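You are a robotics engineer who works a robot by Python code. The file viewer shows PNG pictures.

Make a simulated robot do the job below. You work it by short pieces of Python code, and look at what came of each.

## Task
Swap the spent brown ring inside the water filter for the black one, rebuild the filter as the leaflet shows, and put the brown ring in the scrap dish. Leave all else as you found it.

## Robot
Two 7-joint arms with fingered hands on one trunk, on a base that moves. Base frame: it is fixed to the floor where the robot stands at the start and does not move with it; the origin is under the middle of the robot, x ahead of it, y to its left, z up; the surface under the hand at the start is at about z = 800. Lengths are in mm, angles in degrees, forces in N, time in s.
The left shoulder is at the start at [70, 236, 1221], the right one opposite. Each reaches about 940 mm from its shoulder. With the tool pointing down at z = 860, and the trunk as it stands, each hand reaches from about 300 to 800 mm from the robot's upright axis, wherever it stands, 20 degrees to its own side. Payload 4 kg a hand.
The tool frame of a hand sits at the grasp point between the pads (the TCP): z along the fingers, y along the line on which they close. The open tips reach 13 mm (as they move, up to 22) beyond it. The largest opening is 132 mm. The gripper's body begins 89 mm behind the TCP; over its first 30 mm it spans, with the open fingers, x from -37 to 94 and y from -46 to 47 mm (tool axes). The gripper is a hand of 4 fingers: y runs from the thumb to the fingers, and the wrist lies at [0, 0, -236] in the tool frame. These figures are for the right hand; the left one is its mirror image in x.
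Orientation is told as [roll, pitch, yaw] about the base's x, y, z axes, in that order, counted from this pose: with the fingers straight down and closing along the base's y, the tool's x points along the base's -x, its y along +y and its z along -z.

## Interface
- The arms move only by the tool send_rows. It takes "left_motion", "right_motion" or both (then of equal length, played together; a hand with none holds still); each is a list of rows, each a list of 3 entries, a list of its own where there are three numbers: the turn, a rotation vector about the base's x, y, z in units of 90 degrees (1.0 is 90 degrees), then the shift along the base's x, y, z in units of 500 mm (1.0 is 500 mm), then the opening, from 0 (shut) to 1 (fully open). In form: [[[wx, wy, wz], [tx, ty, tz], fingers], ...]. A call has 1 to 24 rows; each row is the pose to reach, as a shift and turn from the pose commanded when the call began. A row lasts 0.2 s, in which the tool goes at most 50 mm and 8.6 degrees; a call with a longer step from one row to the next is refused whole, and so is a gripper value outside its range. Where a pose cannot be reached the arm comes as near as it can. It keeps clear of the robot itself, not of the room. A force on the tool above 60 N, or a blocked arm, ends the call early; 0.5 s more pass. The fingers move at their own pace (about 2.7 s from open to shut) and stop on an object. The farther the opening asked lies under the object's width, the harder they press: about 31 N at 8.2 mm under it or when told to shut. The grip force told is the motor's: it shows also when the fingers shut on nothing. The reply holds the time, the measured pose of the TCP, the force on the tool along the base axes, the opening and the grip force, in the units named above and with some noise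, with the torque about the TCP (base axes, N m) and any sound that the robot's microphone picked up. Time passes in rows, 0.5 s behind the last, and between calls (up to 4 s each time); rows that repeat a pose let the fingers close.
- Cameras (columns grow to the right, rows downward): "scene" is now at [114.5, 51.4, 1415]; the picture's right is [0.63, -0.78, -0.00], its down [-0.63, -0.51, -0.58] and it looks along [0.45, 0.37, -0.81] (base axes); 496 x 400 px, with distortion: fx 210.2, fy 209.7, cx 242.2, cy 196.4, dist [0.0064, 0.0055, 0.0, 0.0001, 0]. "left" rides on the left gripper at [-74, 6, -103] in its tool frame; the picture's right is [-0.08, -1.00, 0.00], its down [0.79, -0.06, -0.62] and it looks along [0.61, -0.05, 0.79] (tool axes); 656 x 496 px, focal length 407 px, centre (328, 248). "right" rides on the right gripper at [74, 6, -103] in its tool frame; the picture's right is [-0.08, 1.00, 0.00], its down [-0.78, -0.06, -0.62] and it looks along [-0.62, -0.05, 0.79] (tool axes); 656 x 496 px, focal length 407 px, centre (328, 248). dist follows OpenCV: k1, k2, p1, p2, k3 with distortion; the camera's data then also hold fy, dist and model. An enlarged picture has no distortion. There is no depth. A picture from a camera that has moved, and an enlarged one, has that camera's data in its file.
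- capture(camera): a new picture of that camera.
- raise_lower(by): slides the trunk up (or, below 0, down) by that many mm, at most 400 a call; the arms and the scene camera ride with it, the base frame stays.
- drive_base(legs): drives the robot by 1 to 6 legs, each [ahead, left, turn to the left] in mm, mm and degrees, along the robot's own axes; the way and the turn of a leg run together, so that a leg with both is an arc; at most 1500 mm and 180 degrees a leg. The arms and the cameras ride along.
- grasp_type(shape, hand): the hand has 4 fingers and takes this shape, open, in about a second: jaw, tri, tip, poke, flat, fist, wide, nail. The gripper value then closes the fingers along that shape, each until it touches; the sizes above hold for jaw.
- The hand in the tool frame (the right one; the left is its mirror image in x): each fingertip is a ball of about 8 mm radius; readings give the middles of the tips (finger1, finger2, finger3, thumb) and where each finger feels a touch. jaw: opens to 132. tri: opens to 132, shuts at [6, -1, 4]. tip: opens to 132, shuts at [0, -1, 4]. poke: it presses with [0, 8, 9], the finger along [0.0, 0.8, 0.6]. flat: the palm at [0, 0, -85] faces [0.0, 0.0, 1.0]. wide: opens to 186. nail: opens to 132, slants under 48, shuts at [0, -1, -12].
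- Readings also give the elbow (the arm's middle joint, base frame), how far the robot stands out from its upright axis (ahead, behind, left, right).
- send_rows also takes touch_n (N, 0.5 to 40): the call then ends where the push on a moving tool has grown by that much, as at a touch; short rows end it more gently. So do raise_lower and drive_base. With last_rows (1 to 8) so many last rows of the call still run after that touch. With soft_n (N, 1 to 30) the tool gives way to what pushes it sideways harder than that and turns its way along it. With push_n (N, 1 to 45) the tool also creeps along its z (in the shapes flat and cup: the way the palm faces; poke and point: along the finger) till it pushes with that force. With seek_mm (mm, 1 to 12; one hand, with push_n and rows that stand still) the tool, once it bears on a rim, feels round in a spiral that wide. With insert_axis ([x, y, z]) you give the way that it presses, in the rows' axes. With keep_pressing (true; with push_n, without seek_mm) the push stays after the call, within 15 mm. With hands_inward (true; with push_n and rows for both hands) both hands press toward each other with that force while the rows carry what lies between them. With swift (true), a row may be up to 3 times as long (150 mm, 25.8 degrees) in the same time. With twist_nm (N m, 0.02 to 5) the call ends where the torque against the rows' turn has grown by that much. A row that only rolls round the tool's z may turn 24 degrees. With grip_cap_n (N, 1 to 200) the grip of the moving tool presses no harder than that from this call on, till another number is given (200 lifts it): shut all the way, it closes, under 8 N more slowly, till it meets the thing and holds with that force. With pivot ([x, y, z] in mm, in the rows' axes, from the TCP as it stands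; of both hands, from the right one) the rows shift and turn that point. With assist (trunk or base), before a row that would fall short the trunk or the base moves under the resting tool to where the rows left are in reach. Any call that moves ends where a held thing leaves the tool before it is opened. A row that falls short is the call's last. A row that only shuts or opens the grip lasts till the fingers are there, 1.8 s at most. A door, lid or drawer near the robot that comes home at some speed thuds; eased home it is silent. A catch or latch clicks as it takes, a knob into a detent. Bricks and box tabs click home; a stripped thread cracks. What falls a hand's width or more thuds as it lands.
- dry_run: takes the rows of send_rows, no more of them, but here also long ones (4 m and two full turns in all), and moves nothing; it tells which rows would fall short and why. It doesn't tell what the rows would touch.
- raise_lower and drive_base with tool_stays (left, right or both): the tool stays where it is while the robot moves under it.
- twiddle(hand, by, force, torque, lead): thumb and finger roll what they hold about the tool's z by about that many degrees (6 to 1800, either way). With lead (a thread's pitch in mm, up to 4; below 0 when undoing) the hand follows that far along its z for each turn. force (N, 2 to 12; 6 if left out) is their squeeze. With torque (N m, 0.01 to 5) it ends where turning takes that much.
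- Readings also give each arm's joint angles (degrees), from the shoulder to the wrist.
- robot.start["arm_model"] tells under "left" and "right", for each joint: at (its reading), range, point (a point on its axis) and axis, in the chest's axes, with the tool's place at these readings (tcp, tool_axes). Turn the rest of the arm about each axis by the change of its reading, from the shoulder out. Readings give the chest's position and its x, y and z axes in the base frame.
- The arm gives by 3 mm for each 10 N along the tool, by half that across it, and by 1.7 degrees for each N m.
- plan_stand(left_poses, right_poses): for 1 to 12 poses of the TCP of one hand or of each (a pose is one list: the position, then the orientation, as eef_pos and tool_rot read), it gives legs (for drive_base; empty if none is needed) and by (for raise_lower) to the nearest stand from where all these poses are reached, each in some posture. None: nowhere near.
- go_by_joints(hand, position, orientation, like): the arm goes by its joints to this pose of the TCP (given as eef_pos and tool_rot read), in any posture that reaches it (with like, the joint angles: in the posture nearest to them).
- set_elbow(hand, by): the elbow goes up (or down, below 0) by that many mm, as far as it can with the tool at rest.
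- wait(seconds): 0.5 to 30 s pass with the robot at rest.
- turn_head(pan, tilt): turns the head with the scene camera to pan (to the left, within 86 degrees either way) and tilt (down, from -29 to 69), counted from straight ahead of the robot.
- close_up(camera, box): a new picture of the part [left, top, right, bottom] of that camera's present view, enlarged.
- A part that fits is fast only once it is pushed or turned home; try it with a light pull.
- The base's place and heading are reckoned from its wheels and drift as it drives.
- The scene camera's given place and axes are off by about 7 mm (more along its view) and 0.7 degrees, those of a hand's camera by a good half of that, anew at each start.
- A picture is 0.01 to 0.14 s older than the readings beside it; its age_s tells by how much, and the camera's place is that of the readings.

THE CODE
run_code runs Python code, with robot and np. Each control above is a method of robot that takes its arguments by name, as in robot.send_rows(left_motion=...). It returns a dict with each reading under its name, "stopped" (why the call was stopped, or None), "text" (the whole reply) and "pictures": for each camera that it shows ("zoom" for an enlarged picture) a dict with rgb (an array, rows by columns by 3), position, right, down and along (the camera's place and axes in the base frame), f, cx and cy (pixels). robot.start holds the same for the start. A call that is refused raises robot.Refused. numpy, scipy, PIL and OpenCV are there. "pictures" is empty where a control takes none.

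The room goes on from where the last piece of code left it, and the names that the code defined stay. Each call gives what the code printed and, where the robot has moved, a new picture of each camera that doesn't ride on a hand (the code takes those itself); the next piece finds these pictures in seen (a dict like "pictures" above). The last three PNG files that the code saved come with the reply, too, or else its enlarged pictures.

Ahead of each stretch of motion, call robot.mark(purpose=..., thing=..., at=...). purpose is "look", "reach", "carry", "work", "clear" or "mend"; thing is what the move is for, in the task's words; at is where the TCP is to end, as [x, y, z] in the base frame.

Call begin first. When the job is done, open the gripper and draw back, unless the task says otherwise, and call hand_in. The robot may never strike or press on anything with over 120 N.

Request:
begin()

```text
The code runs in /workdir/runs/start0.
clock: 0.0
left_eef_pos: [351.3, 435.5, 1175.9]
left_tool_rot: [-0.1, 0.1, 0.0]
left_ft_force: [1.5, -0.5, 0.5]
left_torque: [-0.01, 0.0, 0.01]
left_gripper_width: 132.0
left_grip_force: 0.0
left_shape: jaw
left_fingertips: [[-23.4, 74.1, 4.8], [-0.2, 73.9, 4.7], [22.9, 74.2, 5.1], [-0.2, -75.7, 4.4]]
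left_joint angles: [11.9, 140.9, 0.8, 119.1, -73.5, 50.1, -148.4]
left_elbow: [46.1, 456.2, 1490.8]
right_eef_pos: [527.3, 82.2, 1118.9]
right_tool_rot: [-0.1, 0.0, 0.1]
right_ft_force: [-0.5, 0.4, -0.5]
right_torque: [-0.03, 0.04, 0.03]
right_gripper_width: 131.9
right_grip_force: 0.1
right_shape: jaw
right_fingertips: [[22.7, 74.1, 4.9], [0.4, 74.2, 5.1], [-22.4, 73.5, 4.8], [0.0, -75.6, 4.0]]
right_joint angles: [127.0, -8.0, -107.9, 68.2, -83.7, 42.3, 72.7]
right_elbow: [347.1, -158.0, 1416.6]
trunk travel left (down, up): [-700.0, 240.0]
robot x, y, heading: [0.6, -1.1, -0.2]
stands out: [578.0, 288.0, 537.0, 298.0]
chest position: [1.8, 3.1, 1221.1]
chest axes: [[1.0, 0.0, -0.0027], [0.0, 1.0, -0.0019], [0.0027, 0.0019, 1.0]]
head pan, tilt: [38.8, 54.2]
at 0 s; pictures: scene
```

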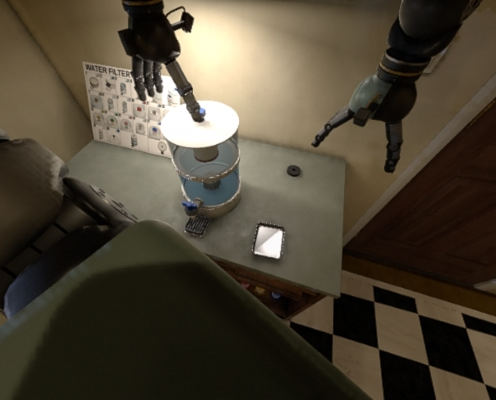

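```python
from PIL import Image
import numpy as np, json
def save(p,name,scale=1):
    im=Image.fromarray(p['rgb'])
    if scale!=1: im=im.resize((int(im.width*scale),int(im.height*scale)),Image.LANCZOS)
    im.save(name)
def caminfo(p): return {k:(np.round(v,3).tolist() if k!='rgb' and not isinstance(v,str) else (v.shape if k=='rgb' else v)) for k,v in p.items() if v is not None}
print(robot.start.keys())
print(caminfo(robot.start['pictures']['scene']))
r=robot.close_up(camera='scene',box=[75,55,195,165]); zl=r['pictures']['zoom']; save(zl,'a.png'); print(caminfo(zl))
r=robot.close_up(camera='scene',box=[140,90,320,265]); zf=r['pictures']['zoom']; save(zf,'b.png'); print(caminfo(zf))
r=robot.capture(camera='left'); pl=r['pictures']['left']; save(pl,'c.png'); print(caminfo(pl))
print(robot.start['arm_model'])
```

```text
dict_keys(['stopped', 'text', 'clock', 'left_eef_pos', 'left_tool_rot', 'left_ft_force', 'left_torque', 'left_gripper_width', 'left_grip_force', 'left_shape', 'left_fingertips', 'left_joint angles', 'left_elbow', 'right_eef_pos', 'right_tool_rot', 'right_ft_force', 'right_torque', 'right_gripper_width', 'right_grip_force', 'right_shape', 'right_fingertips', 'right_joint angles', 'right_elbow', 'trunk travel left (down, up)', 'robot x, y, heading', 'stands out', 'chest position', 'chest axes', 'head pan, tilt', 'pictures', 'arm_model'])
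{'position': [114.5, 51.4, 1415.0], 'right': [0.626, -0.779, -0.0], 'down': [-0.634, -0.509, -0.582], 'along': [0.454, 0.365, -0.813], 'f': 210.2, 'cx': 242.2, 'cy': 196.4, 'fy': 209.7, 'dist': [0.006, 0.006, 0.0, 0.0, 0.0], 'model': 'radial', 'age_s': 0.036, 'rgb': (400, 496, 3)}
{'position': [114.5, 51.4, 1415.0], 'right': [0.626, -0.779, -0.0], 'down': [-0.634, -0.509, -0.582], 'along': [0.454, 0.365, -0.813], 'f': 754.7, 'cx': 630.5, 'cy': 506.3, 'age_s': 0.036, 'rgb': (394, 496, 3)}
{'position': [114.5, 51.4, 1415.0], 'right': [0.626, -0.779, -0.0], 'down': [-0.634, -0.509, -0.582], 'along': [0.454, 0.365, -0.813], 'f': 473.1, 'cx': 275.2, 'cy': 239.5, 'age_s': 0.036, 'rgb': (394, 496, 3)}
{'position': [423.8, 442.2, 1279.4], 'right': [0.078, -0.997, 0.0], 'down': [-0.783, -0.061, 0.619], 'along': [-0.617, -0.048, -0.786], 'f': 407.0, 'cx': 328.0, 'cy': 248.0, 'age_s': 0.04, 'rgb': (496, 656, 3)}
{'left': {'at': [11.94, 140.93, 0.81, 119.11, -73.47, 50.12, -148.39], 'range': [[-66.0, 170.0], [-23.0, 147.0], [-147.0, 147.0], [2.0, 144.0], [-84.0, 84.0], [-115.0, 115.0], [-172.0, 172.0]], 'point': [[66.7, 159.9, 0.8], [66.7, 233.2, 0.9], [49.7, 298.7, 80.1], [40.8, 451.3, 271.9], [312.3, 379.8, 245.8], [344.1, 431.3, 195.8], [344.3, 431.4, 140.8]], 'axis': [[0.0, -1.0, -0.0019], [0.9778, -0.0004, 0.2096], [0.1627, -0.6289, -0.7603], [0.1459, 0.7774, -0.6118], [-0.3326, -0.5439, -0.7704], [-0.8517, 0.524, -0.0022], [-0.0044, -0.0029, 1.0]], 'slides': [False, False, False, False, False, False, False], 'tcp': [345.1, 432.0, -40.6], 'tool_axes': [[-1.0, -0.0001, -0.0044], [-0.0001, 1.0, 0.0029], [0.0044, 0.0029, -1.0]]}, 'right': {'at': [127.0, -7.95, -107.91, 68.23, -83.65, 42.29, 72.65], 'range': [[-66.0, 170.0], [-23.0, 147.0], [-147.0, 147.0], [2.0, 144.0], [-84.0, 84.0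], [-115.0, 115.0], [-172.0, 172.0]], 'point': [[66.7, -164.6, 0.1], [66.7, -237.8, 0.0], [149.0, -223.5, 62.4], [343.4, -160.6, 197.7], [468.5, 92.1, 197.1], [519.2, 76.5, 139.2], [519.4, 76.6, 84.2]], 'axis': [[0.0, -1.0, -0.0019], [0.6039, 0.0015, -0.797], [0.7894, 0.1372, 0.5984], [-0.6086, 0.3031, 0.7333], [0.7031, -0.2223, 0.6754], [0.2982, 0.9545, 0.0037], [0.0044, 0.0025, -1.0]], 'slides': [False, False, False, False, False, False, False], 'tcp': [520.2, 77.1, -97.1], 'tool_axes': [[-1.0, 0.0, -0.0044], [0.0, 1.0, 0.0025], [0.0044, 0.0025, -1.0]]}}
at 0 s; pictures: a.png, b.png, c.png
```

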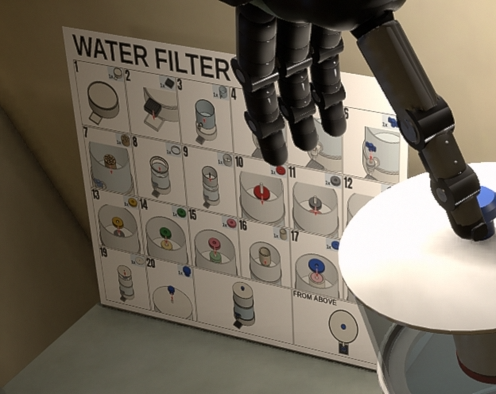

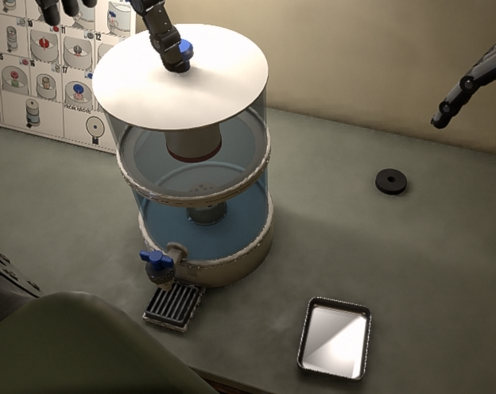

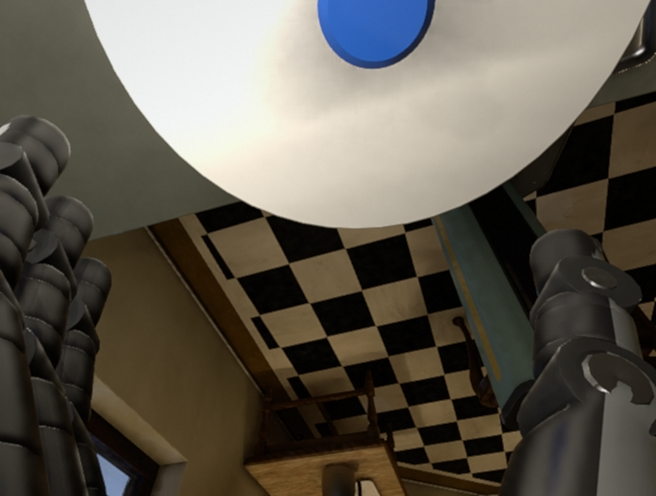

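```python
def zoom(cam,box,name,scale=2):
    r=robot.close_up(camera=cam,box=box); z=r['pictures']['zoom']; save(z,name,scale); return z
zoom('scene',[82,65,135,110],'a.png')
zoom('scene',[85,100,140,145],'b.png')
zoom('scene',[120,92,180,150],'c.png')
```

```text
at 0 s; pictures: a.png, b.png, c.png
```

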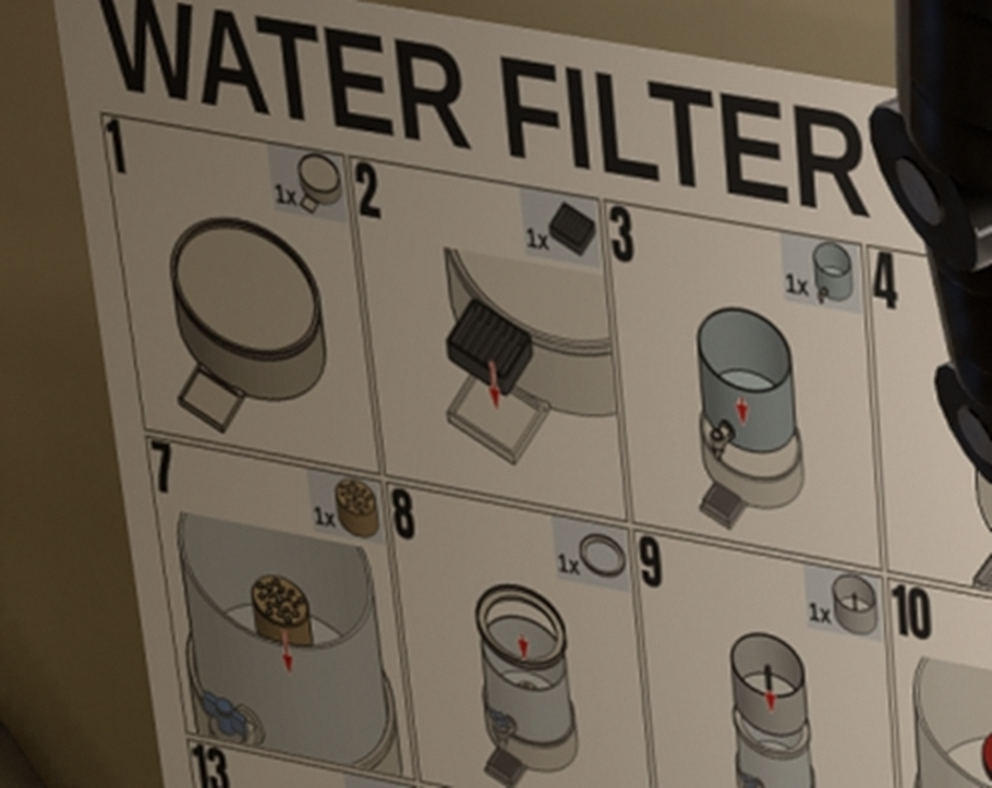

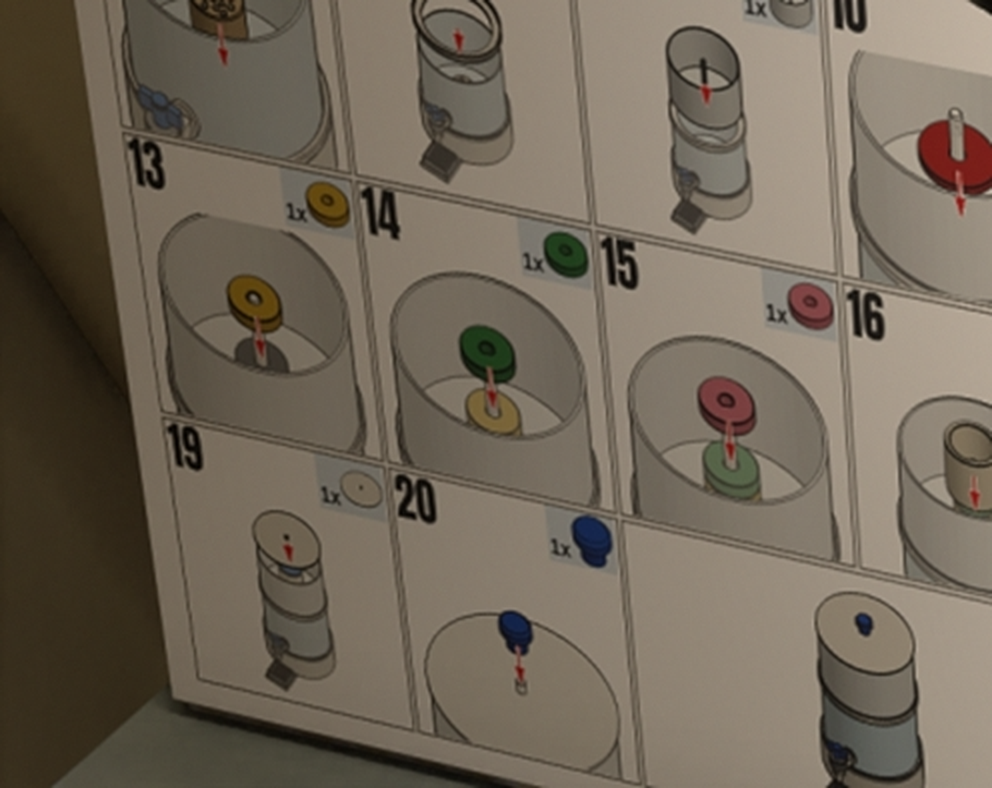

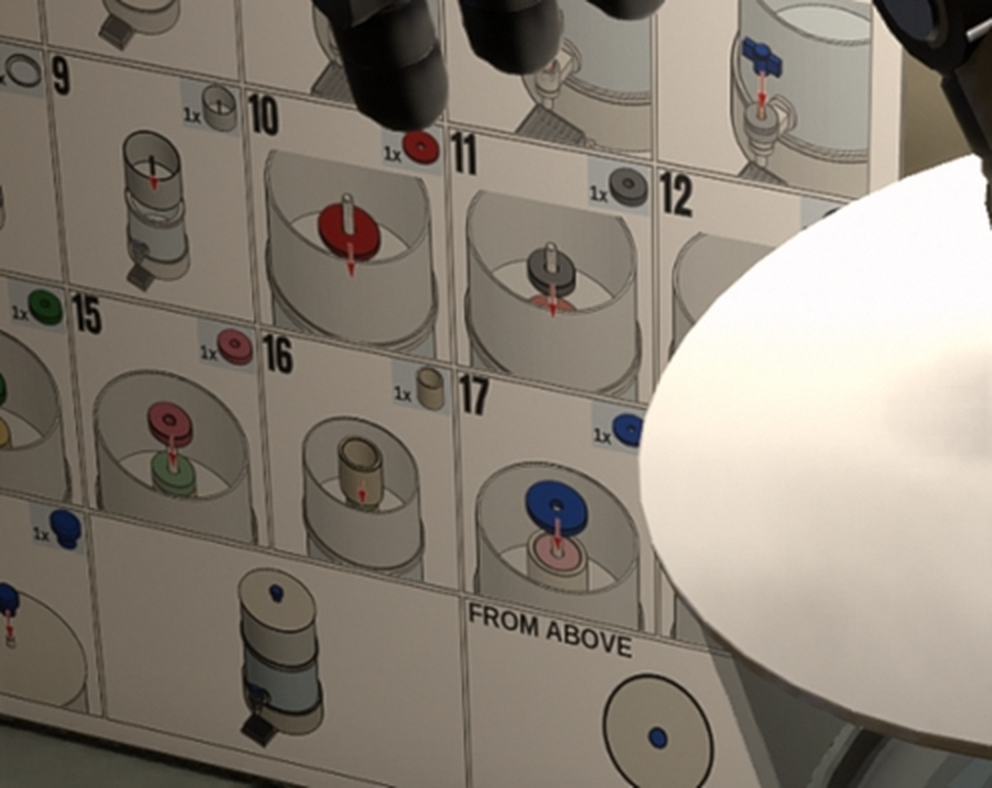

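```python
r=robot.capture(camera='right'); pr=r['pictures']['right']; save(pr,'a.png'); print(caminfo(pr))
z1=zoom('scene',[155,95,250,175],'b.png')
z2=zoom('scene',[160,150,255,240],'c.png')
import cv2
def ray(p,u,v):
    f=p['f']; fy=p.get('fy',f) or f
    x=(u-p['cx'])/f; y=(v-p['cy'])/fy
    if p.get('dist') is not None:
        K=np.array([[f,0,p['cx']],[0,fy,p['cy']],[0,0,1]])
        x,y=cv2.undistortPoints(np.array([[[u,v]]],float),K,np.array(p['dist'],float))[0,0]
    d=np.array(p['along'])+x*np.array(p['right'])+y*np.array(p['down'])
    return np.array(p['position'],float), d/np.linalg.norm(d)
def onz(p,u,v,z):
    o,d=ray(p,u,v); return o+d*(z-o[2])/d[2]
def proj(p,X):
    X=np.atleast_2d(np.array(X,float))-np.array(p['position'])
    x=X@np.array(p['right']); y=X@np.array(p['down']); w=X@np.array(p['along'])
    x=x/w;y=y/w
    if p.get('dist') is not None:
        k=p['dist']; r2=x*x+y*y; s=1+k[0]*r2+k[1]*r2*r2; x=x*s;y=y*s
    fy=p.get('fy',p['f']) or p['f']
    return np.stack([p['cx']+p['f']*x,p['cy']+fy*y],-1)
def tri(*obs):
    A=np.zeros((3,3));b=np.zeros(3);R=[]
    for p,u,v in obs:
        o,d=ray(p,u,v);M=np.eye(3)-np.outer(d,d);A+=M;b+=M@o;R.append((M,o))
    X=np.linalg.solve(A,b); return X,[round(float(np.linalg.norm(M@(X-o))),2) for M,o in R]
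s0=robot.start['pictures']['scene']
for n,uv in dict(ring=(293,171),dish=(268,241),cornerRF=(345,160),cornerRN=(339,297),cornerLF=(94,141),edge=(215,258),drip=(196,226),leafL=(94,140),leafR=(168,158)).items():
    print(n,onz(s0,*uv,800).round(0))
print(tri((zf,180,50),(pl,376,12)))
```

```text
{'position': [452.9, 88.9, 1222.5], 'right': [0.079, 0.997, -0.001], 'down': [0.786, -0.062, 0.615], 'along': [0.613, -0.05, -0.788], 'f': 407.0, 'cx': 328.0, 'cy': 248.0, 'age_s': 0.03, 'rgb': (496, 656, 3)}
ring [679. 249. 800.]
dish [375. 157. 800.]
cornerRF [865. 114. 800.]
cornerRN [362. -81. 800.]
cornerLF [ 283. 1026.  800.]
edge [231. 249. 800.]
drip [270. 371. 800.]
leafL [ 287. 1033.  800.]
leafR [418. 690. 800.]
(array([ 405.81931203,  421.57099029, 1121.73347626]), [4.13, 4.13])
at 0 s; pictures: a.png, b.png, c.png
```

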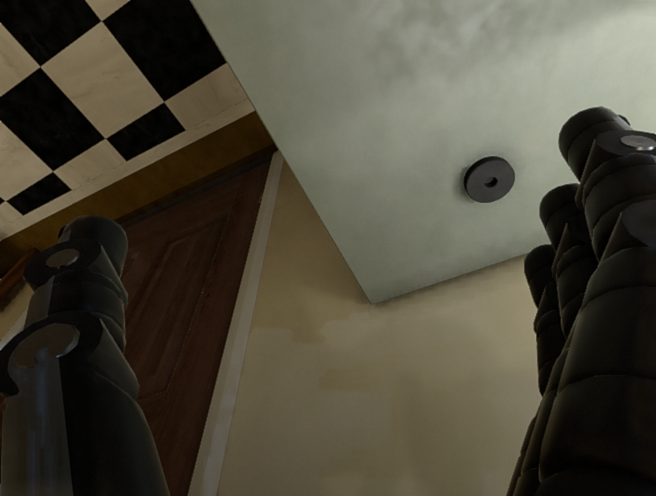

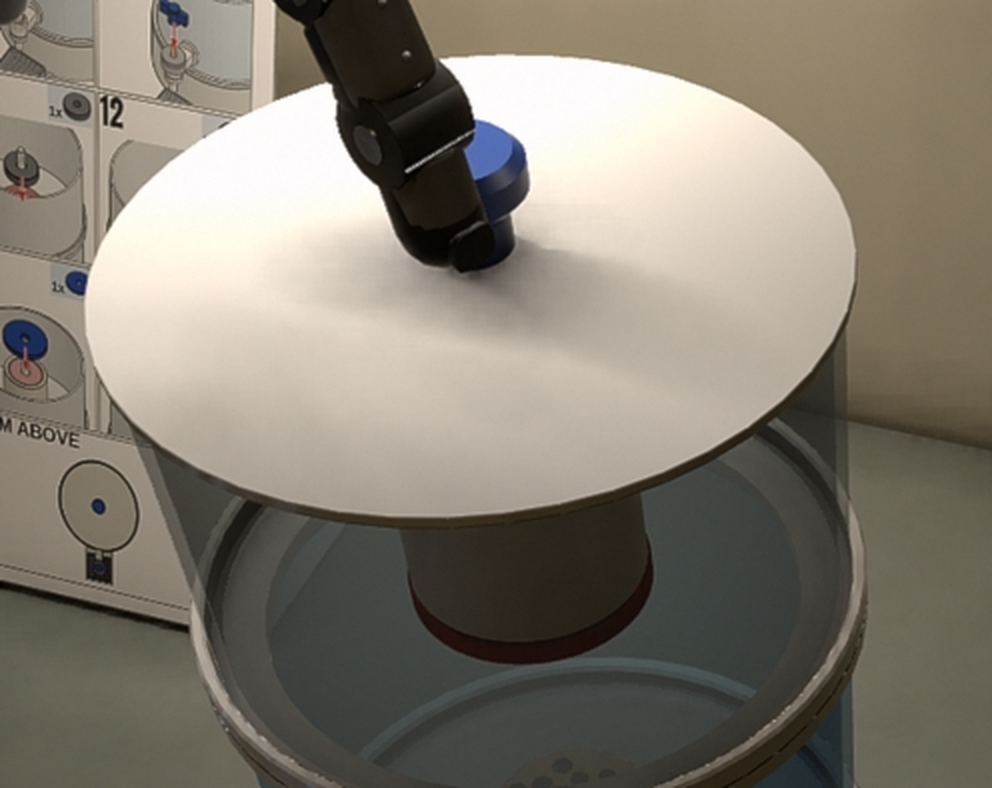

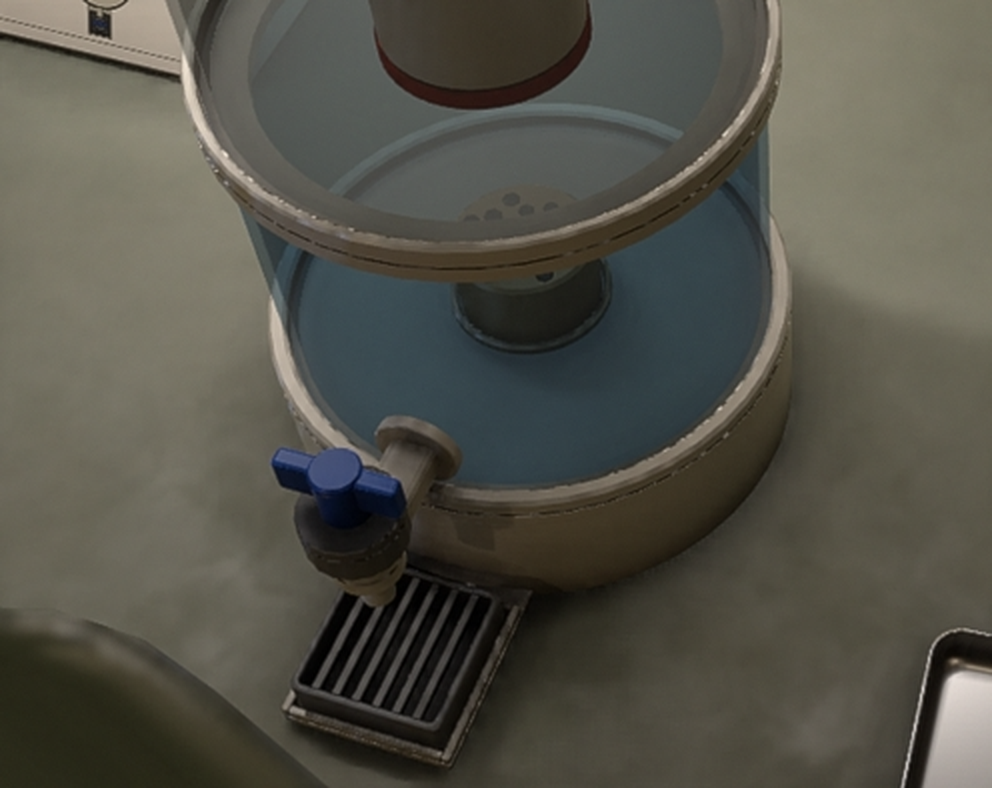

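```python
from scipy.optimize import least_squares
def fitcirc(obs,x0,fix={}):
    # obs: list of (pic,[(u,v)..]); params cx,cy,z,r
    names=['x','y','z','r']; free=[i for i,n in enumerate(names) if n not in fix]
    def full(q):
        a=np.array(x0,float); a[free]=q
        for i,n in enumerate(names):
            if n in fix:a[i]=fix[n]
        return a
    def res(q):
        a=full(q);o=[]
        for p,pts in obs:
            for u,v in pts:
                X=onz(p,u,v,a[2]); d=np.linalg.norm(X-np.array(p['position']))
                o.append((np.hypot(X[0]-a[0],X[1]-a[1])-a[3])*300/d)
        return o
    s=least_squares(res,np.array(x0,float)[free]); return full(s.x).round(1),round(float(np.sqrt(np.mean(np.square(s.fun)))),2)
def half(pts,s=2): return [((u+0.5)/s-0.5,(v+0.5)/s-0.5) for u,v in pts]
def edgepts(p,c,rmin,rmax,angs,sign=-1,ch=None):
    g=p['rgb'].astype(float); g=g.mean(2) if ch is None else g@np.array(ch)
    from scipy.ndimage import map_coordinates,gaussian_filter
    g=gaussian_filter(g,0.8);out=[]
    rs=np.arange(rmin,rmax,0.1)
    for a in np.radians(angs):
        X=np.stack([c[0]+rs*np.cos(a),c[1]+rs*np.sin(a),np.full_like(rs,c[2])],-1);uv=proj(p,X)
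        if uv[:,0].min()<1 or uv[:,1].min()<1 or uv[:,0].max()>g.shape[1]-2 or uv[:,1].max()>g.shape[0]-2: continue
        val=map_coordinates(g,[uv[:,1],uv[:,0]],order=3); d=np.gradient(val)*sign; i=np.argmax(d); out.append(tuple(uv[i]))
    return out
lidS=half([(85,305),(858,255),(510,55),(400,517),(700,454),(200,477),(780,130),(200,140),(120,410),(820,360)])
lidL=[(85,0),(365,228),(650,0),(170,149),(560,140),(262,211),(460,210)]
print(fitcirc([(z1,lidS),(pl,lidL)],[400,420,1090,100]))
c,_=fitcirc([(z1,lidS),(pl,lidL)],[400,420,1090,100])
eL=edgepts(pl,c,c[3]-5,c[3]+5,np.arange(0,360,5))
c,e=fitcirc([(z1,lidS),(pl,eL)],c);print(c,e,len(eL))
zr=zoom('right',[440,130,540,230],'a.png')
zr2=zoom('scene',[278,158,308,184],'b.png')
zk=zoom('left',[300,0,460,120],'c.png')
print(tri((pr,372,303),(s0,345,160)))
```

```text
(array([ 401.4,  424.3, 1102.1,  103.6]), 4.26)
[ 403.3  425.7 1101.4  105.1] 2.68 36
(array([1019.76786941,  127.44948035,  673.54944667]), [0.07, 0.07])
at 0 s; pictures: a.png, b.png, c.png
```

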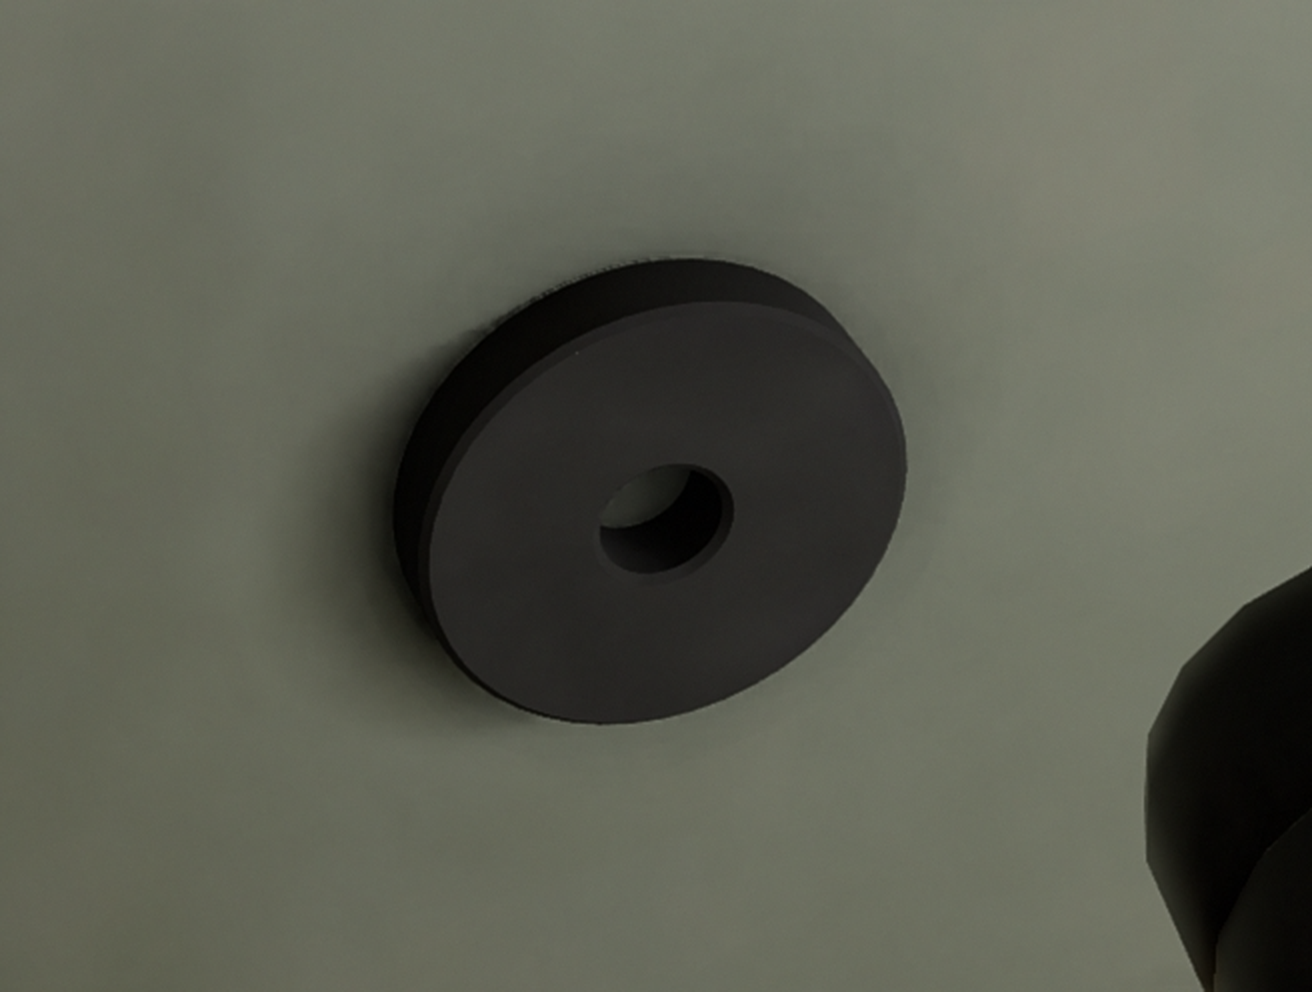

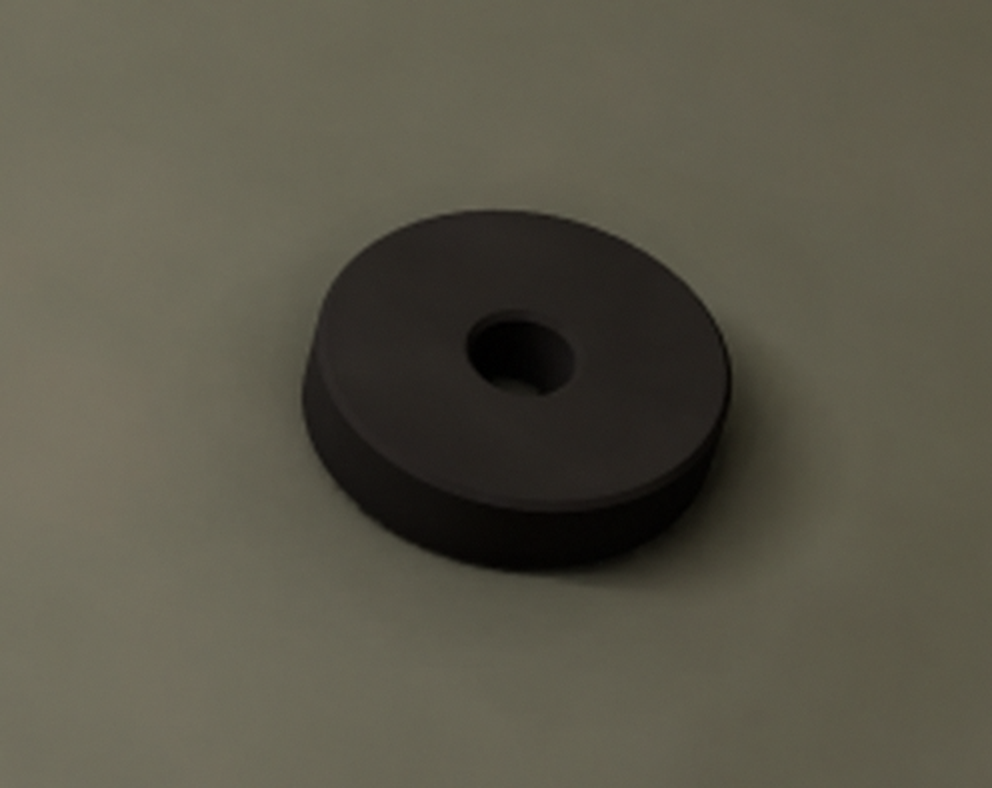

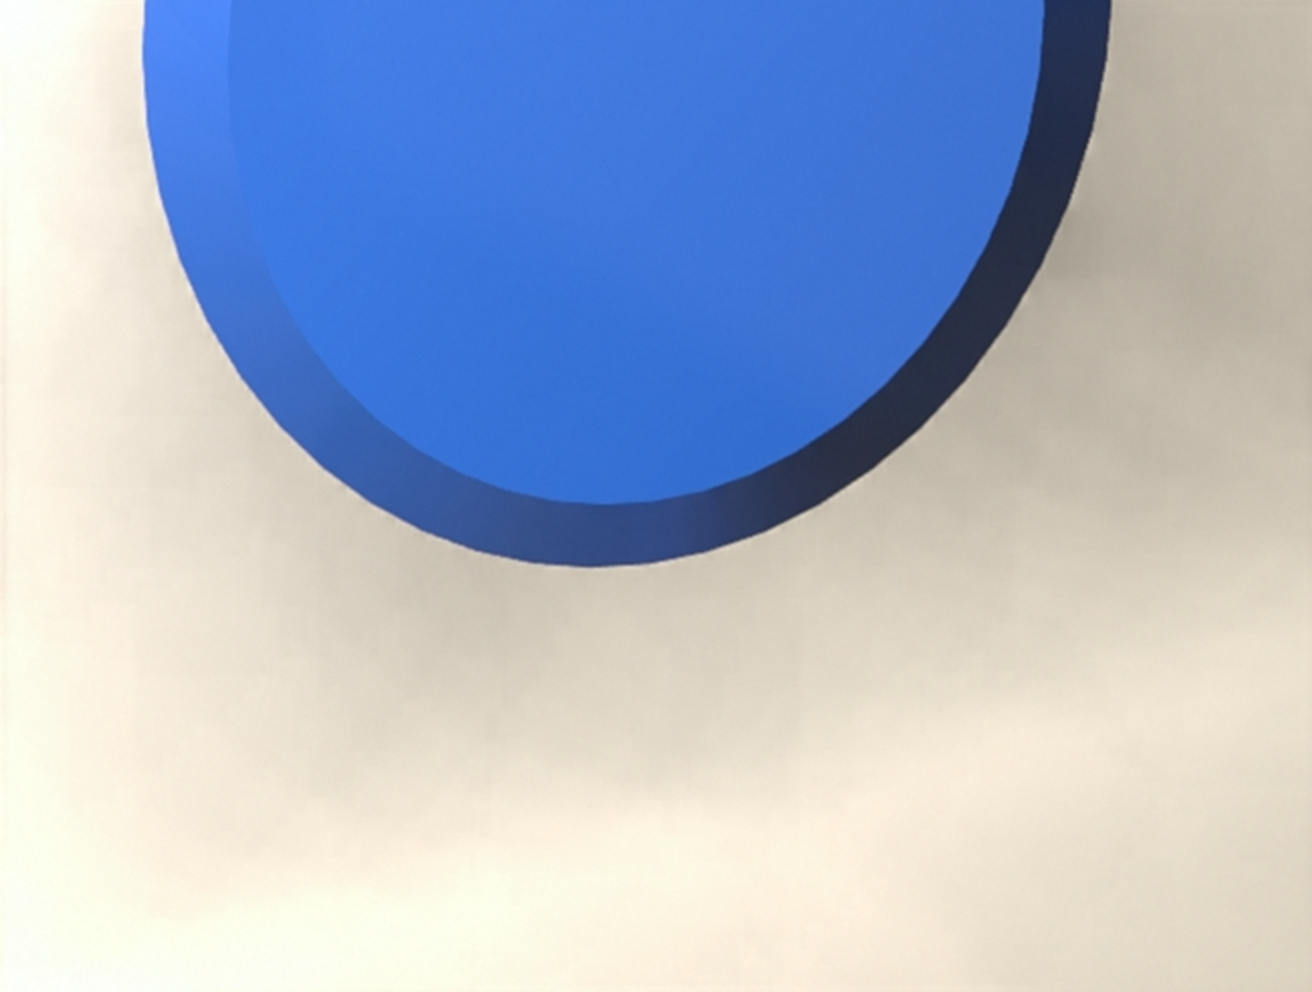

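```python
for z in (1080,1090,1100,1110,1120):
    print(z,fitcirc([(z1,lidS)],[400,420,z,100],{'z':z}),fitcirc([(pl,eL)],[400,420,z,100],{'z':z}))
kn=half([(145,60),(590,567),(1110,10),(240,380),(965,380),(420,530),(770,530),(160,200),(1075,190)])
kt=half([(230,70),(600,503),(1044,10),(340,385),(890,385),(460,470),(750,475)])
for z in (1120,1125,1130,1135): print(z,fitcirc([(zk,kn)],[400,420,z,15],{'z':z}),fitcirc([(zk,kt)],[400,420,z,15],{'z':z}))
print('ring',tri((zr,*half([(664,520)])[0]),(zr2,*half([(521,354)])[0])))
rR=half([(420,570),(905,465),(705,302),(600,723),(500,400),(820,635),(460,668),(850,350)])
rS=half([(316,340),(730,370),(495,210),(560,512),(400,465),(680,465),(380,240),(660,265)])
for z in (780,790,800,810,820): print(z,fitcirc([(zr,rR)],[680,250,z,25],{'z':z}),fitcirc([(zr2,rS)],[680,250,z,25],{'z':z}))
# scene circles
def fitS(p,pts,zs):
    for z in zs: print('  ',z,fitcirc([(p,half(pts))],[400,420,z,50],{'z':z}))
print('red bottom');fitS(z1,[(410,595),(440,640),(525,663),(610,640),(653,580)],(960,980,1000))
print('collar');fitS(z2,[(183,60),(230,160),(320,218),(470,248),(620,215),(730,140),(780,30)],(960,980,1000))
print('base top');fitS(z2,[(272,320),(300,410),(500,512),(640,485),(750,400),(790,290)],(840,860,880))
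print('base bottom');fitS(z2,[(520,592),(600,584),(680,548),(750,485),(788,410)],(780,800,820))
```

```text
1080 (array([ 421.4,  439.8, 1080. ,  101.7]), 0.38) (array([ 402.5,  424. , 1080. ,  119.2]), 0.22)
1090 (array([ 412.2,  428.2, 1090. ,   98.7]), 0.38) (array([ 403.6,  424.9, 1090. ,  113.2]), 0.22)
1100 (array([ 403.1,  416.6, 1100. ,   95.6]), 0.38) (array([ 404.6,  425.9, 1100. ,  107.3]), 0.22)
1110 (array([ 393.9,  405. , 1110. ,   92.6]), 0.38) (array([ 405.7,  426.8, 1110. ,  101.3]), 0.22)
1120 (array([ 384.7,  393.4, 1120. ,   89.6]), 0.38) (array([ 406.8,  427.7, 1120. ,   95.3]), 0.22)
1120 (array([ 403.8,  424.2, 1120. ,   20. ]), 0.1) (array([ 403.4,  423.7, 1120. ,   16.8]), 0.14)
1125 (array([ 404.4,  424.8, 1125. ,   19.3]), 0.1) (array([ 404.1,  424.3, 1125. ,   16.3]), 0.14)
1130 (array([ 405.1,  425.3, 1130. ,   18.7]), 0.1) (array([ 404.7,  424.8, 1130. ,   15.8]), 0.14)
1135 (array([ 405.7,  425.9, 1135. ,   18.1]), 0.1) (array([ 405.3,  425.4, 1135. ,   15.3]), 0.14)
ring (array([707.3927528 , 261.19437308, 782.31736894]), [5.33, 5.33])
780 (array([711.4, 267.3, 780. ,  29. ]), 0.13) (array([705.7, 256.2, 780. ,  27.4]), 0.12)
790 (array([705.6, 263.3, 790. ,  28.4]), 0.13) (array([696.4, 252.9, 790. ,  27. ]), 0.12)
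800 (array([699.7, 259.2, 800. ,  27.7]), 0.13) (array([687.1, 249.7, 800. ,  26.5]), 0.12)
810 (array([693.9, 255.2, 810. ,  27.1]), 0.13) (array([677.8, 246.5, 810. ,  26.1]), 0.12)
820 (array([688.1, 251.2, 820. ,  26.4]), 0.13) (array([668.5, 243.3, 820. ,  25.7]), 0.12)
red bottom
   960 (array([426.9, 446.6, 960. ,  38.5]), 0.12)
   980 (array([413.2, 429.2, 980. ,  36.8]), 0.12)
   1000 (array([ 399.4,  411.8, 1000. ,   35.1]), 0.12)
collar
   960 (array([431.1, 449.4, 960. , 105.8]), 0.46)
   980 (array([417.2, 431.9, 980. , 101.1]), 0.46)
   1000 (array([ 403.3,  414.4, 1000. ,   96.5]), 0.46)
base top
   840 (array([412. , 428.1, 840. , 103.2]), 0.22)
   860 (array([401.6, 415. , 860. ,  99.7]), 0.22)
   880 (array([391.3, 401.9, 880. ,  96.1]), 0.22)
base bottom
   780 (array([412.8, 434.5, 780. , 108.2]), 0.2)
   800 (array([403.4, 422.4, 800. , 104.8]), 0.2)
   820 (array([394. , 410.3, 820. , 101.4]), 0.2)
at 0 s; pictures: none, as the robot has not moved
```

```python
from scipy.spatial.transform import Rotation as Rot
R0=np.diag([-1.,1,-1])
def Rtool(rpy): return Rot.from_euler('xyz',rpy,degrees=True).as_matrix()@R0
def tips(r,h):
    return np.array(r[h+'_eef_pos'])+np.array(r[h+'_fingertips'])@Rtool(r[h+'_tool_rot']).T
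from PIL import ImageDraw
def overlay(p,name,pts=[],balls=[],curves=[],scale=2):
    im=Image.fromarray(p['rgb']); im=im.resize((int(im.width*scale),int(im.height*scale)),Image.LANCZOS); d=ImageDraw.Draw(im)
    S=lambda uv:(np.array(uv)+0.5)*scale-0.5
    for X in pts:
        u,v=S(proj(p,X)[0]); d.line([u-6,v,u+6,v],fill=(255,0,0)); d.line([u,v-6,u,v+6],fill=(255,0,0))
    for X,rr in balls:
        a=np.array(X)-np.array(p['position']);a/=np.linalg.norm(a);e1=np.cross(a,[0.3,0.1,1]);e1/=np.linalg.norm(e1);e2=np.cross(a,e1)
        t=np.linspace(0,2*np.pi,50);C=X+rr*(np.outer(np.cos(t),e1)+np.outer(np.sin(t),e2)); d.line([tuple(q) for q in S(proj(p,C))],fill=(0,255,0))
    for C in curves: d.line([tuple(q) for q in S(proj(p,C))],fill=(255,255,0))
    im.save(name)
def circ(c,r):
    t=np.linspace(0,2*np.pi,90); return np.array(c)+r*np.stack([np.cos(t),np.sin(t),0*t],-1)
st=robot.start
TL=tips(st,'left');TR=tips(st,'right')
def bright(p,g=0.55):
    q=dict(p);q['rgb']=(255*(p['rgb']/255.)**g).astype(np.uint8);return q
overlay(bright(pl),'a.png',balls=[(t,8) for t in TL])
z3=robot.close_up(camera='scene',box=[300,100,420,190])['pictures']['zoom']
overlay(bright(z3),'b.png',balls=[(t,8) for t in TR])
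z4=robot.close_up(camera='scene',box=[120,55,220,135])['pictures']['zoom']
overlay(bright(z4),'c.png',balls=[(t,8) for t in TL])
```

```text
at 0 s; pictures: a.png, b.png, c.png
```

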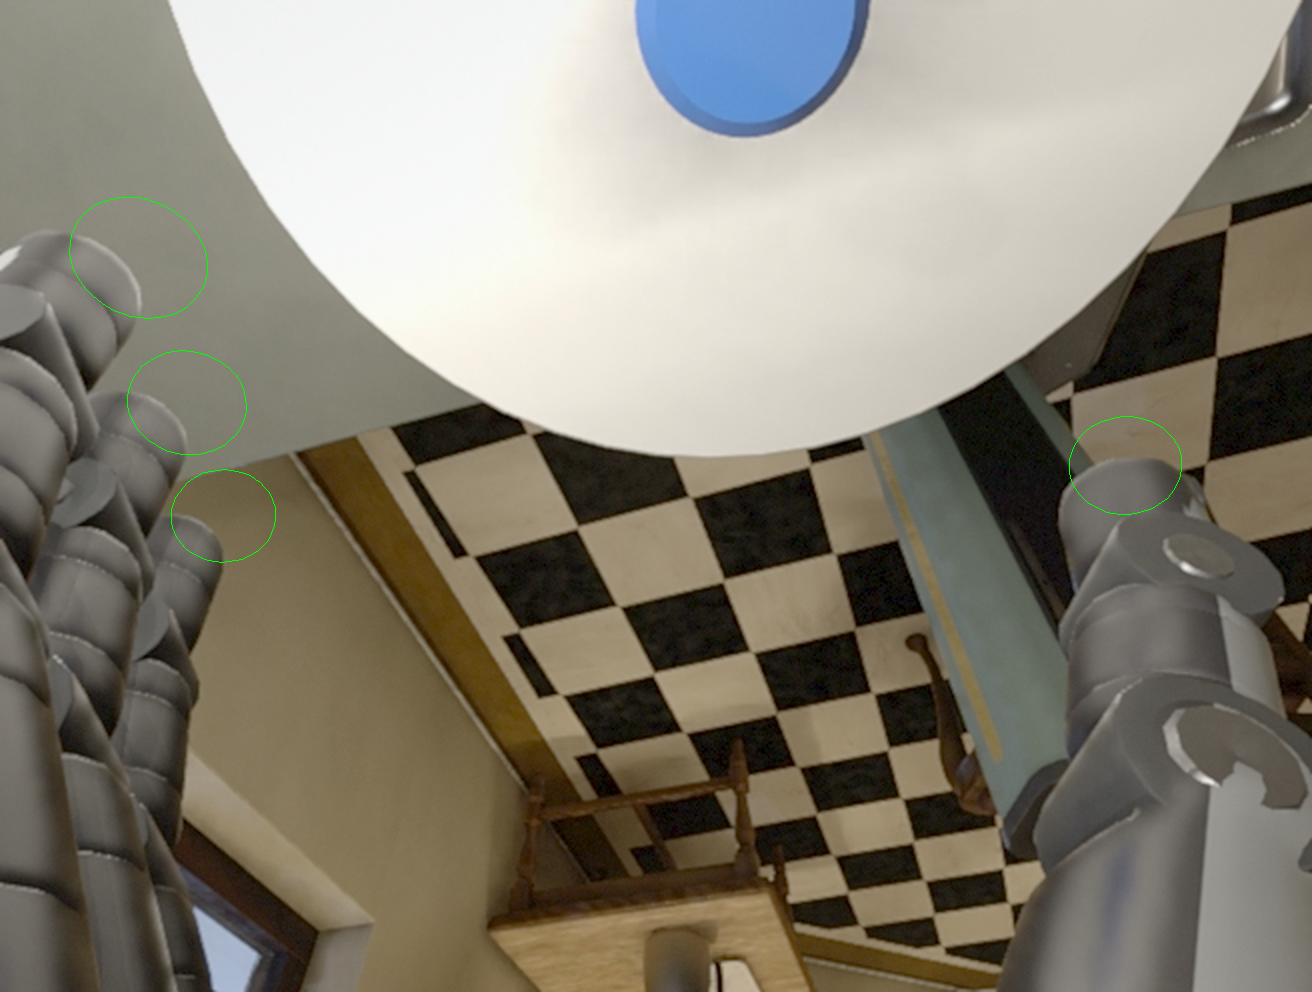

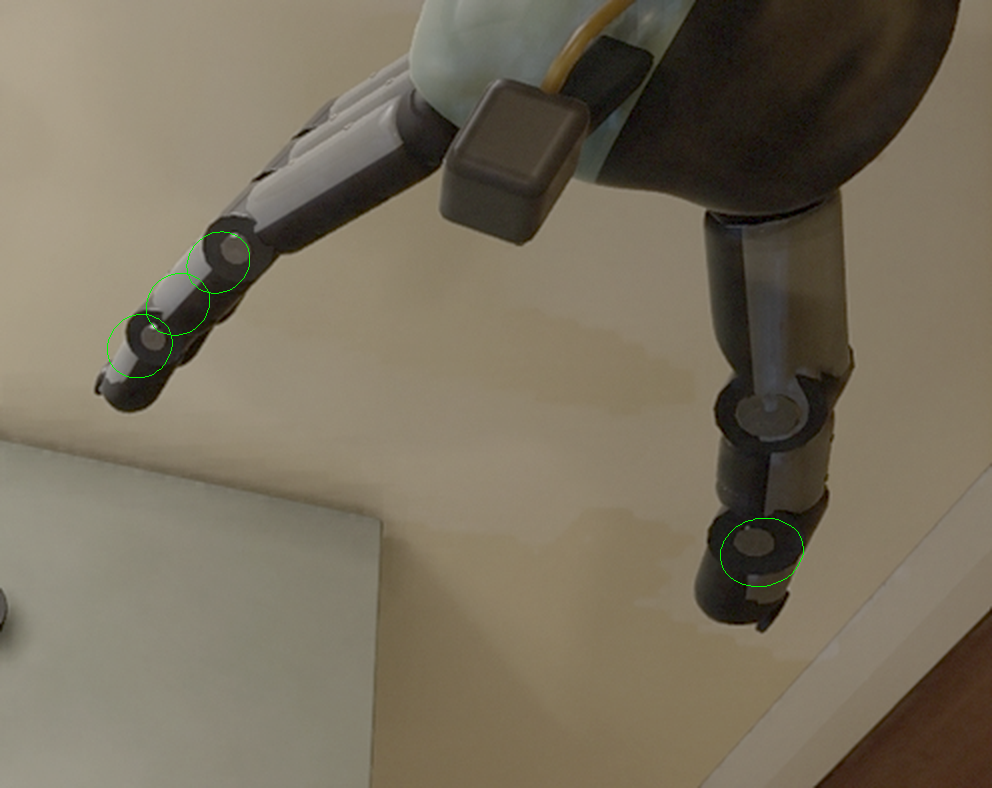

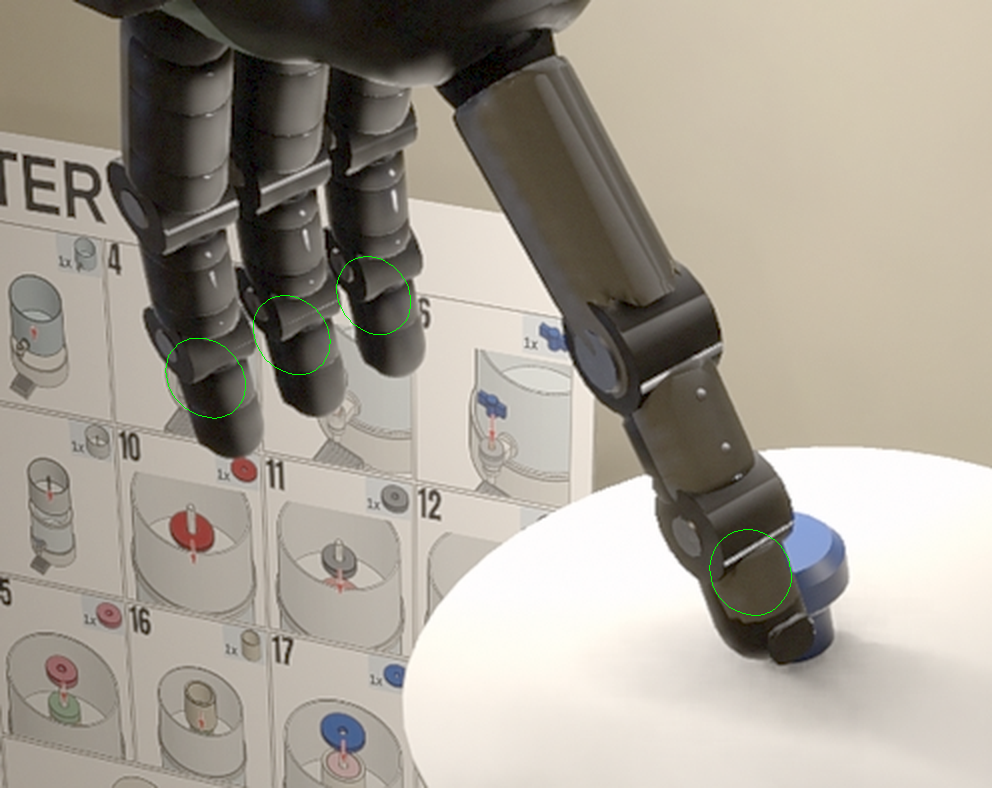

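```python
def corr(p,c):
    q=dict(p);B=np.array([p['right'],p['down'],p['along']],float).T
    U,_,Vt=np.linalg.svd(B);B=U@Vt
    q['position']=np.array(p['position'],float)+B@np.array(c[:3]);B2=B@Rot.from_rotvec(np.radians(c[3:6])).as_matrix()
    q['right'],q['down'],q['along']=B2.T;return q
def raydist(p,u,v,X):
    o,d=ray(p,u,v);w=np.array(X)-o;return np.linalg.norm(w-d*(w@d))
def circres(p,pts,c,r):
    o=[]
    for u,v in pts:
        X=onz(p,u,v,c[2]);o.append(np.hypot(X[0]-c[0],X[1]-c[1])-r)
    return np.array(o)
tipL=[(0,half([(55,230),(141,300),(112,245),(133,275)])),(1,half([(130,391),(187,445),(168,406)])),(2,half([(180,516),(223,562),(208,527)]))]
thL=half([(1130,458),(1060,520),(1085,473),(1172,468)])
def res(x):
    cs,cl=x[:6],x[6:12];lx,ly,lz,lr,rf,rt=x[12:18];o=[]
    P=corr(pl,cl)
    for i,pts in tipL: o+=[(raydist(P,u,v,TL[i])-rf)/0.5 for u,v in pts]
    o+=[(raydist(P,u,v,TL[3])-rt)/0.7 for u,v in thL]
    Z3=corr(z3,cs);Z4=corr(z4,cs)
    for Z,X,uv in [(Z3,TR[0],(129,386)),(Z3,TR[3],(735,588)),(Z4,TL[2],(226,420)),(Z4,TL[1],(311,382)),(Z4,TL[0],(391,343)),(Z4,TL[3],(755,615))]:
        o+=list((proj(Z,X)[0]-half([uv])[0])/2.0)
    o+=list(circres(P,eL[::4],[lx,ly,lz],lr)/0.5)+list(circres(corr(z1,cs),lidS,[lx,ly,lz],lr)/0.7)
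    o+=list(cs[:3]/[5,5,10])+list(cs[3:]/0.6)+list(cl[:3]/[3,3,6])+list(cl[3:]/0.4)+[(rf-8)/0.5,(rt-9.5)/1]
    return np.array(o)
x0=np.r_[np.zeros(12),404,425,1100,100,8,9.5]
s=least_squares(res,x0);print(s.x.round(2));print(s.fun.round(1))
CS,CL=s.x[:6],s.x[6:12]
overlay(bright(corr(pl,CL)),'a.png',balls=[(t,8) for t in TL],curves=[circ(s.x[12:15],s.x[15])])
overlay(bright(corr(z4,CS)),'b.png',balls=[(t,8) for t in TL],curves=[circ(s.x[12:15],s.x[15])])
Z1,Z2=corr(z1,CS),corr(z2,CS);xy={'x':s.x[12],'y':s.x[13]}
for n,p,pts,z in [('red bottom',Z1,[(410,595),(440,640),(525,663),(610,640),(653,580)],980),('collar',Z2,[(183,60),(230,160),(320,218),(470,248),(620,215),(730,140),(780,30)],980),('base top',Z2,[(272,320),(300,410),(500,512),(640,485),(750,400),(790,290)],850),('base bottom',Z2,[(520,592),(600,584),(680,548),(750,485),(788,410)],800)]:
    print(n,fitcirc([(p,half(pts))],[400,420,z,50],xy))
print('knob',fitcirc([(corr(zk,CL),kn)],[400,420,1130,15],{'z':1130}))
print('ring',fitcirc([(corr(zr2,CS),rS)],[680,250,812,25],{'z':812}))
```

```text
[ 2.90000e+00 -3.18000e+00 -7.37000e+00  4.00000e-01 -1.90000e-01
 -3.20000e-01  3.35000e+00 -6.49000e+00  8.47000e+00  4.80000e-01
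  3.50000e-01 -2.60000e-01  4.08620e+02  4.23560e+02  1.10501e+03
  9.78800e+01  7.84000e+00  9.03000e+00]
[-0.2  0.1  0.9 -0.2  0.1 -0.3  0.2 -0.5 -0.4 -0.1 -0.4  0.4 -0.5  0.2
 -0.5 -1.   0.4  0.3  0.   0.6 -0.1 -0.4  0.  -0.5  0.6  0.6 -0.2  0.1
  0.   0.1  0.4 -0.6  0.2  0.  -0.2 -1.1  0.8  0.4 -0.7 -0.7  2.  -0.6
  0.2 -0.3  0.1  0.6 -0.6 -0.7  0.7 -0.3 -0.5  1.1 -2.2  1.4  1.2  0.9
 -0.7 -0.3 -0.5]
red bottom (array([408.6, 423.6, 997.7,  36.1]), 0.17)
collar (array([ 408.6,  423.6, 1000.9,   98.1]), 0.76)
base top (array([408.6, 423.6, 858.8, 101.6]), 0.27)
base bottom (array([408.6, 423.6, 801.5, 101.7]), 0.32)
knob (array([ 407.9,  422.9, 1130. ,   17.4]), 0.1)
ring (array([689.9, 252.5, 812. ,  26.6]), 0.12)
at 0 s; pictures: a.png, b.png
```

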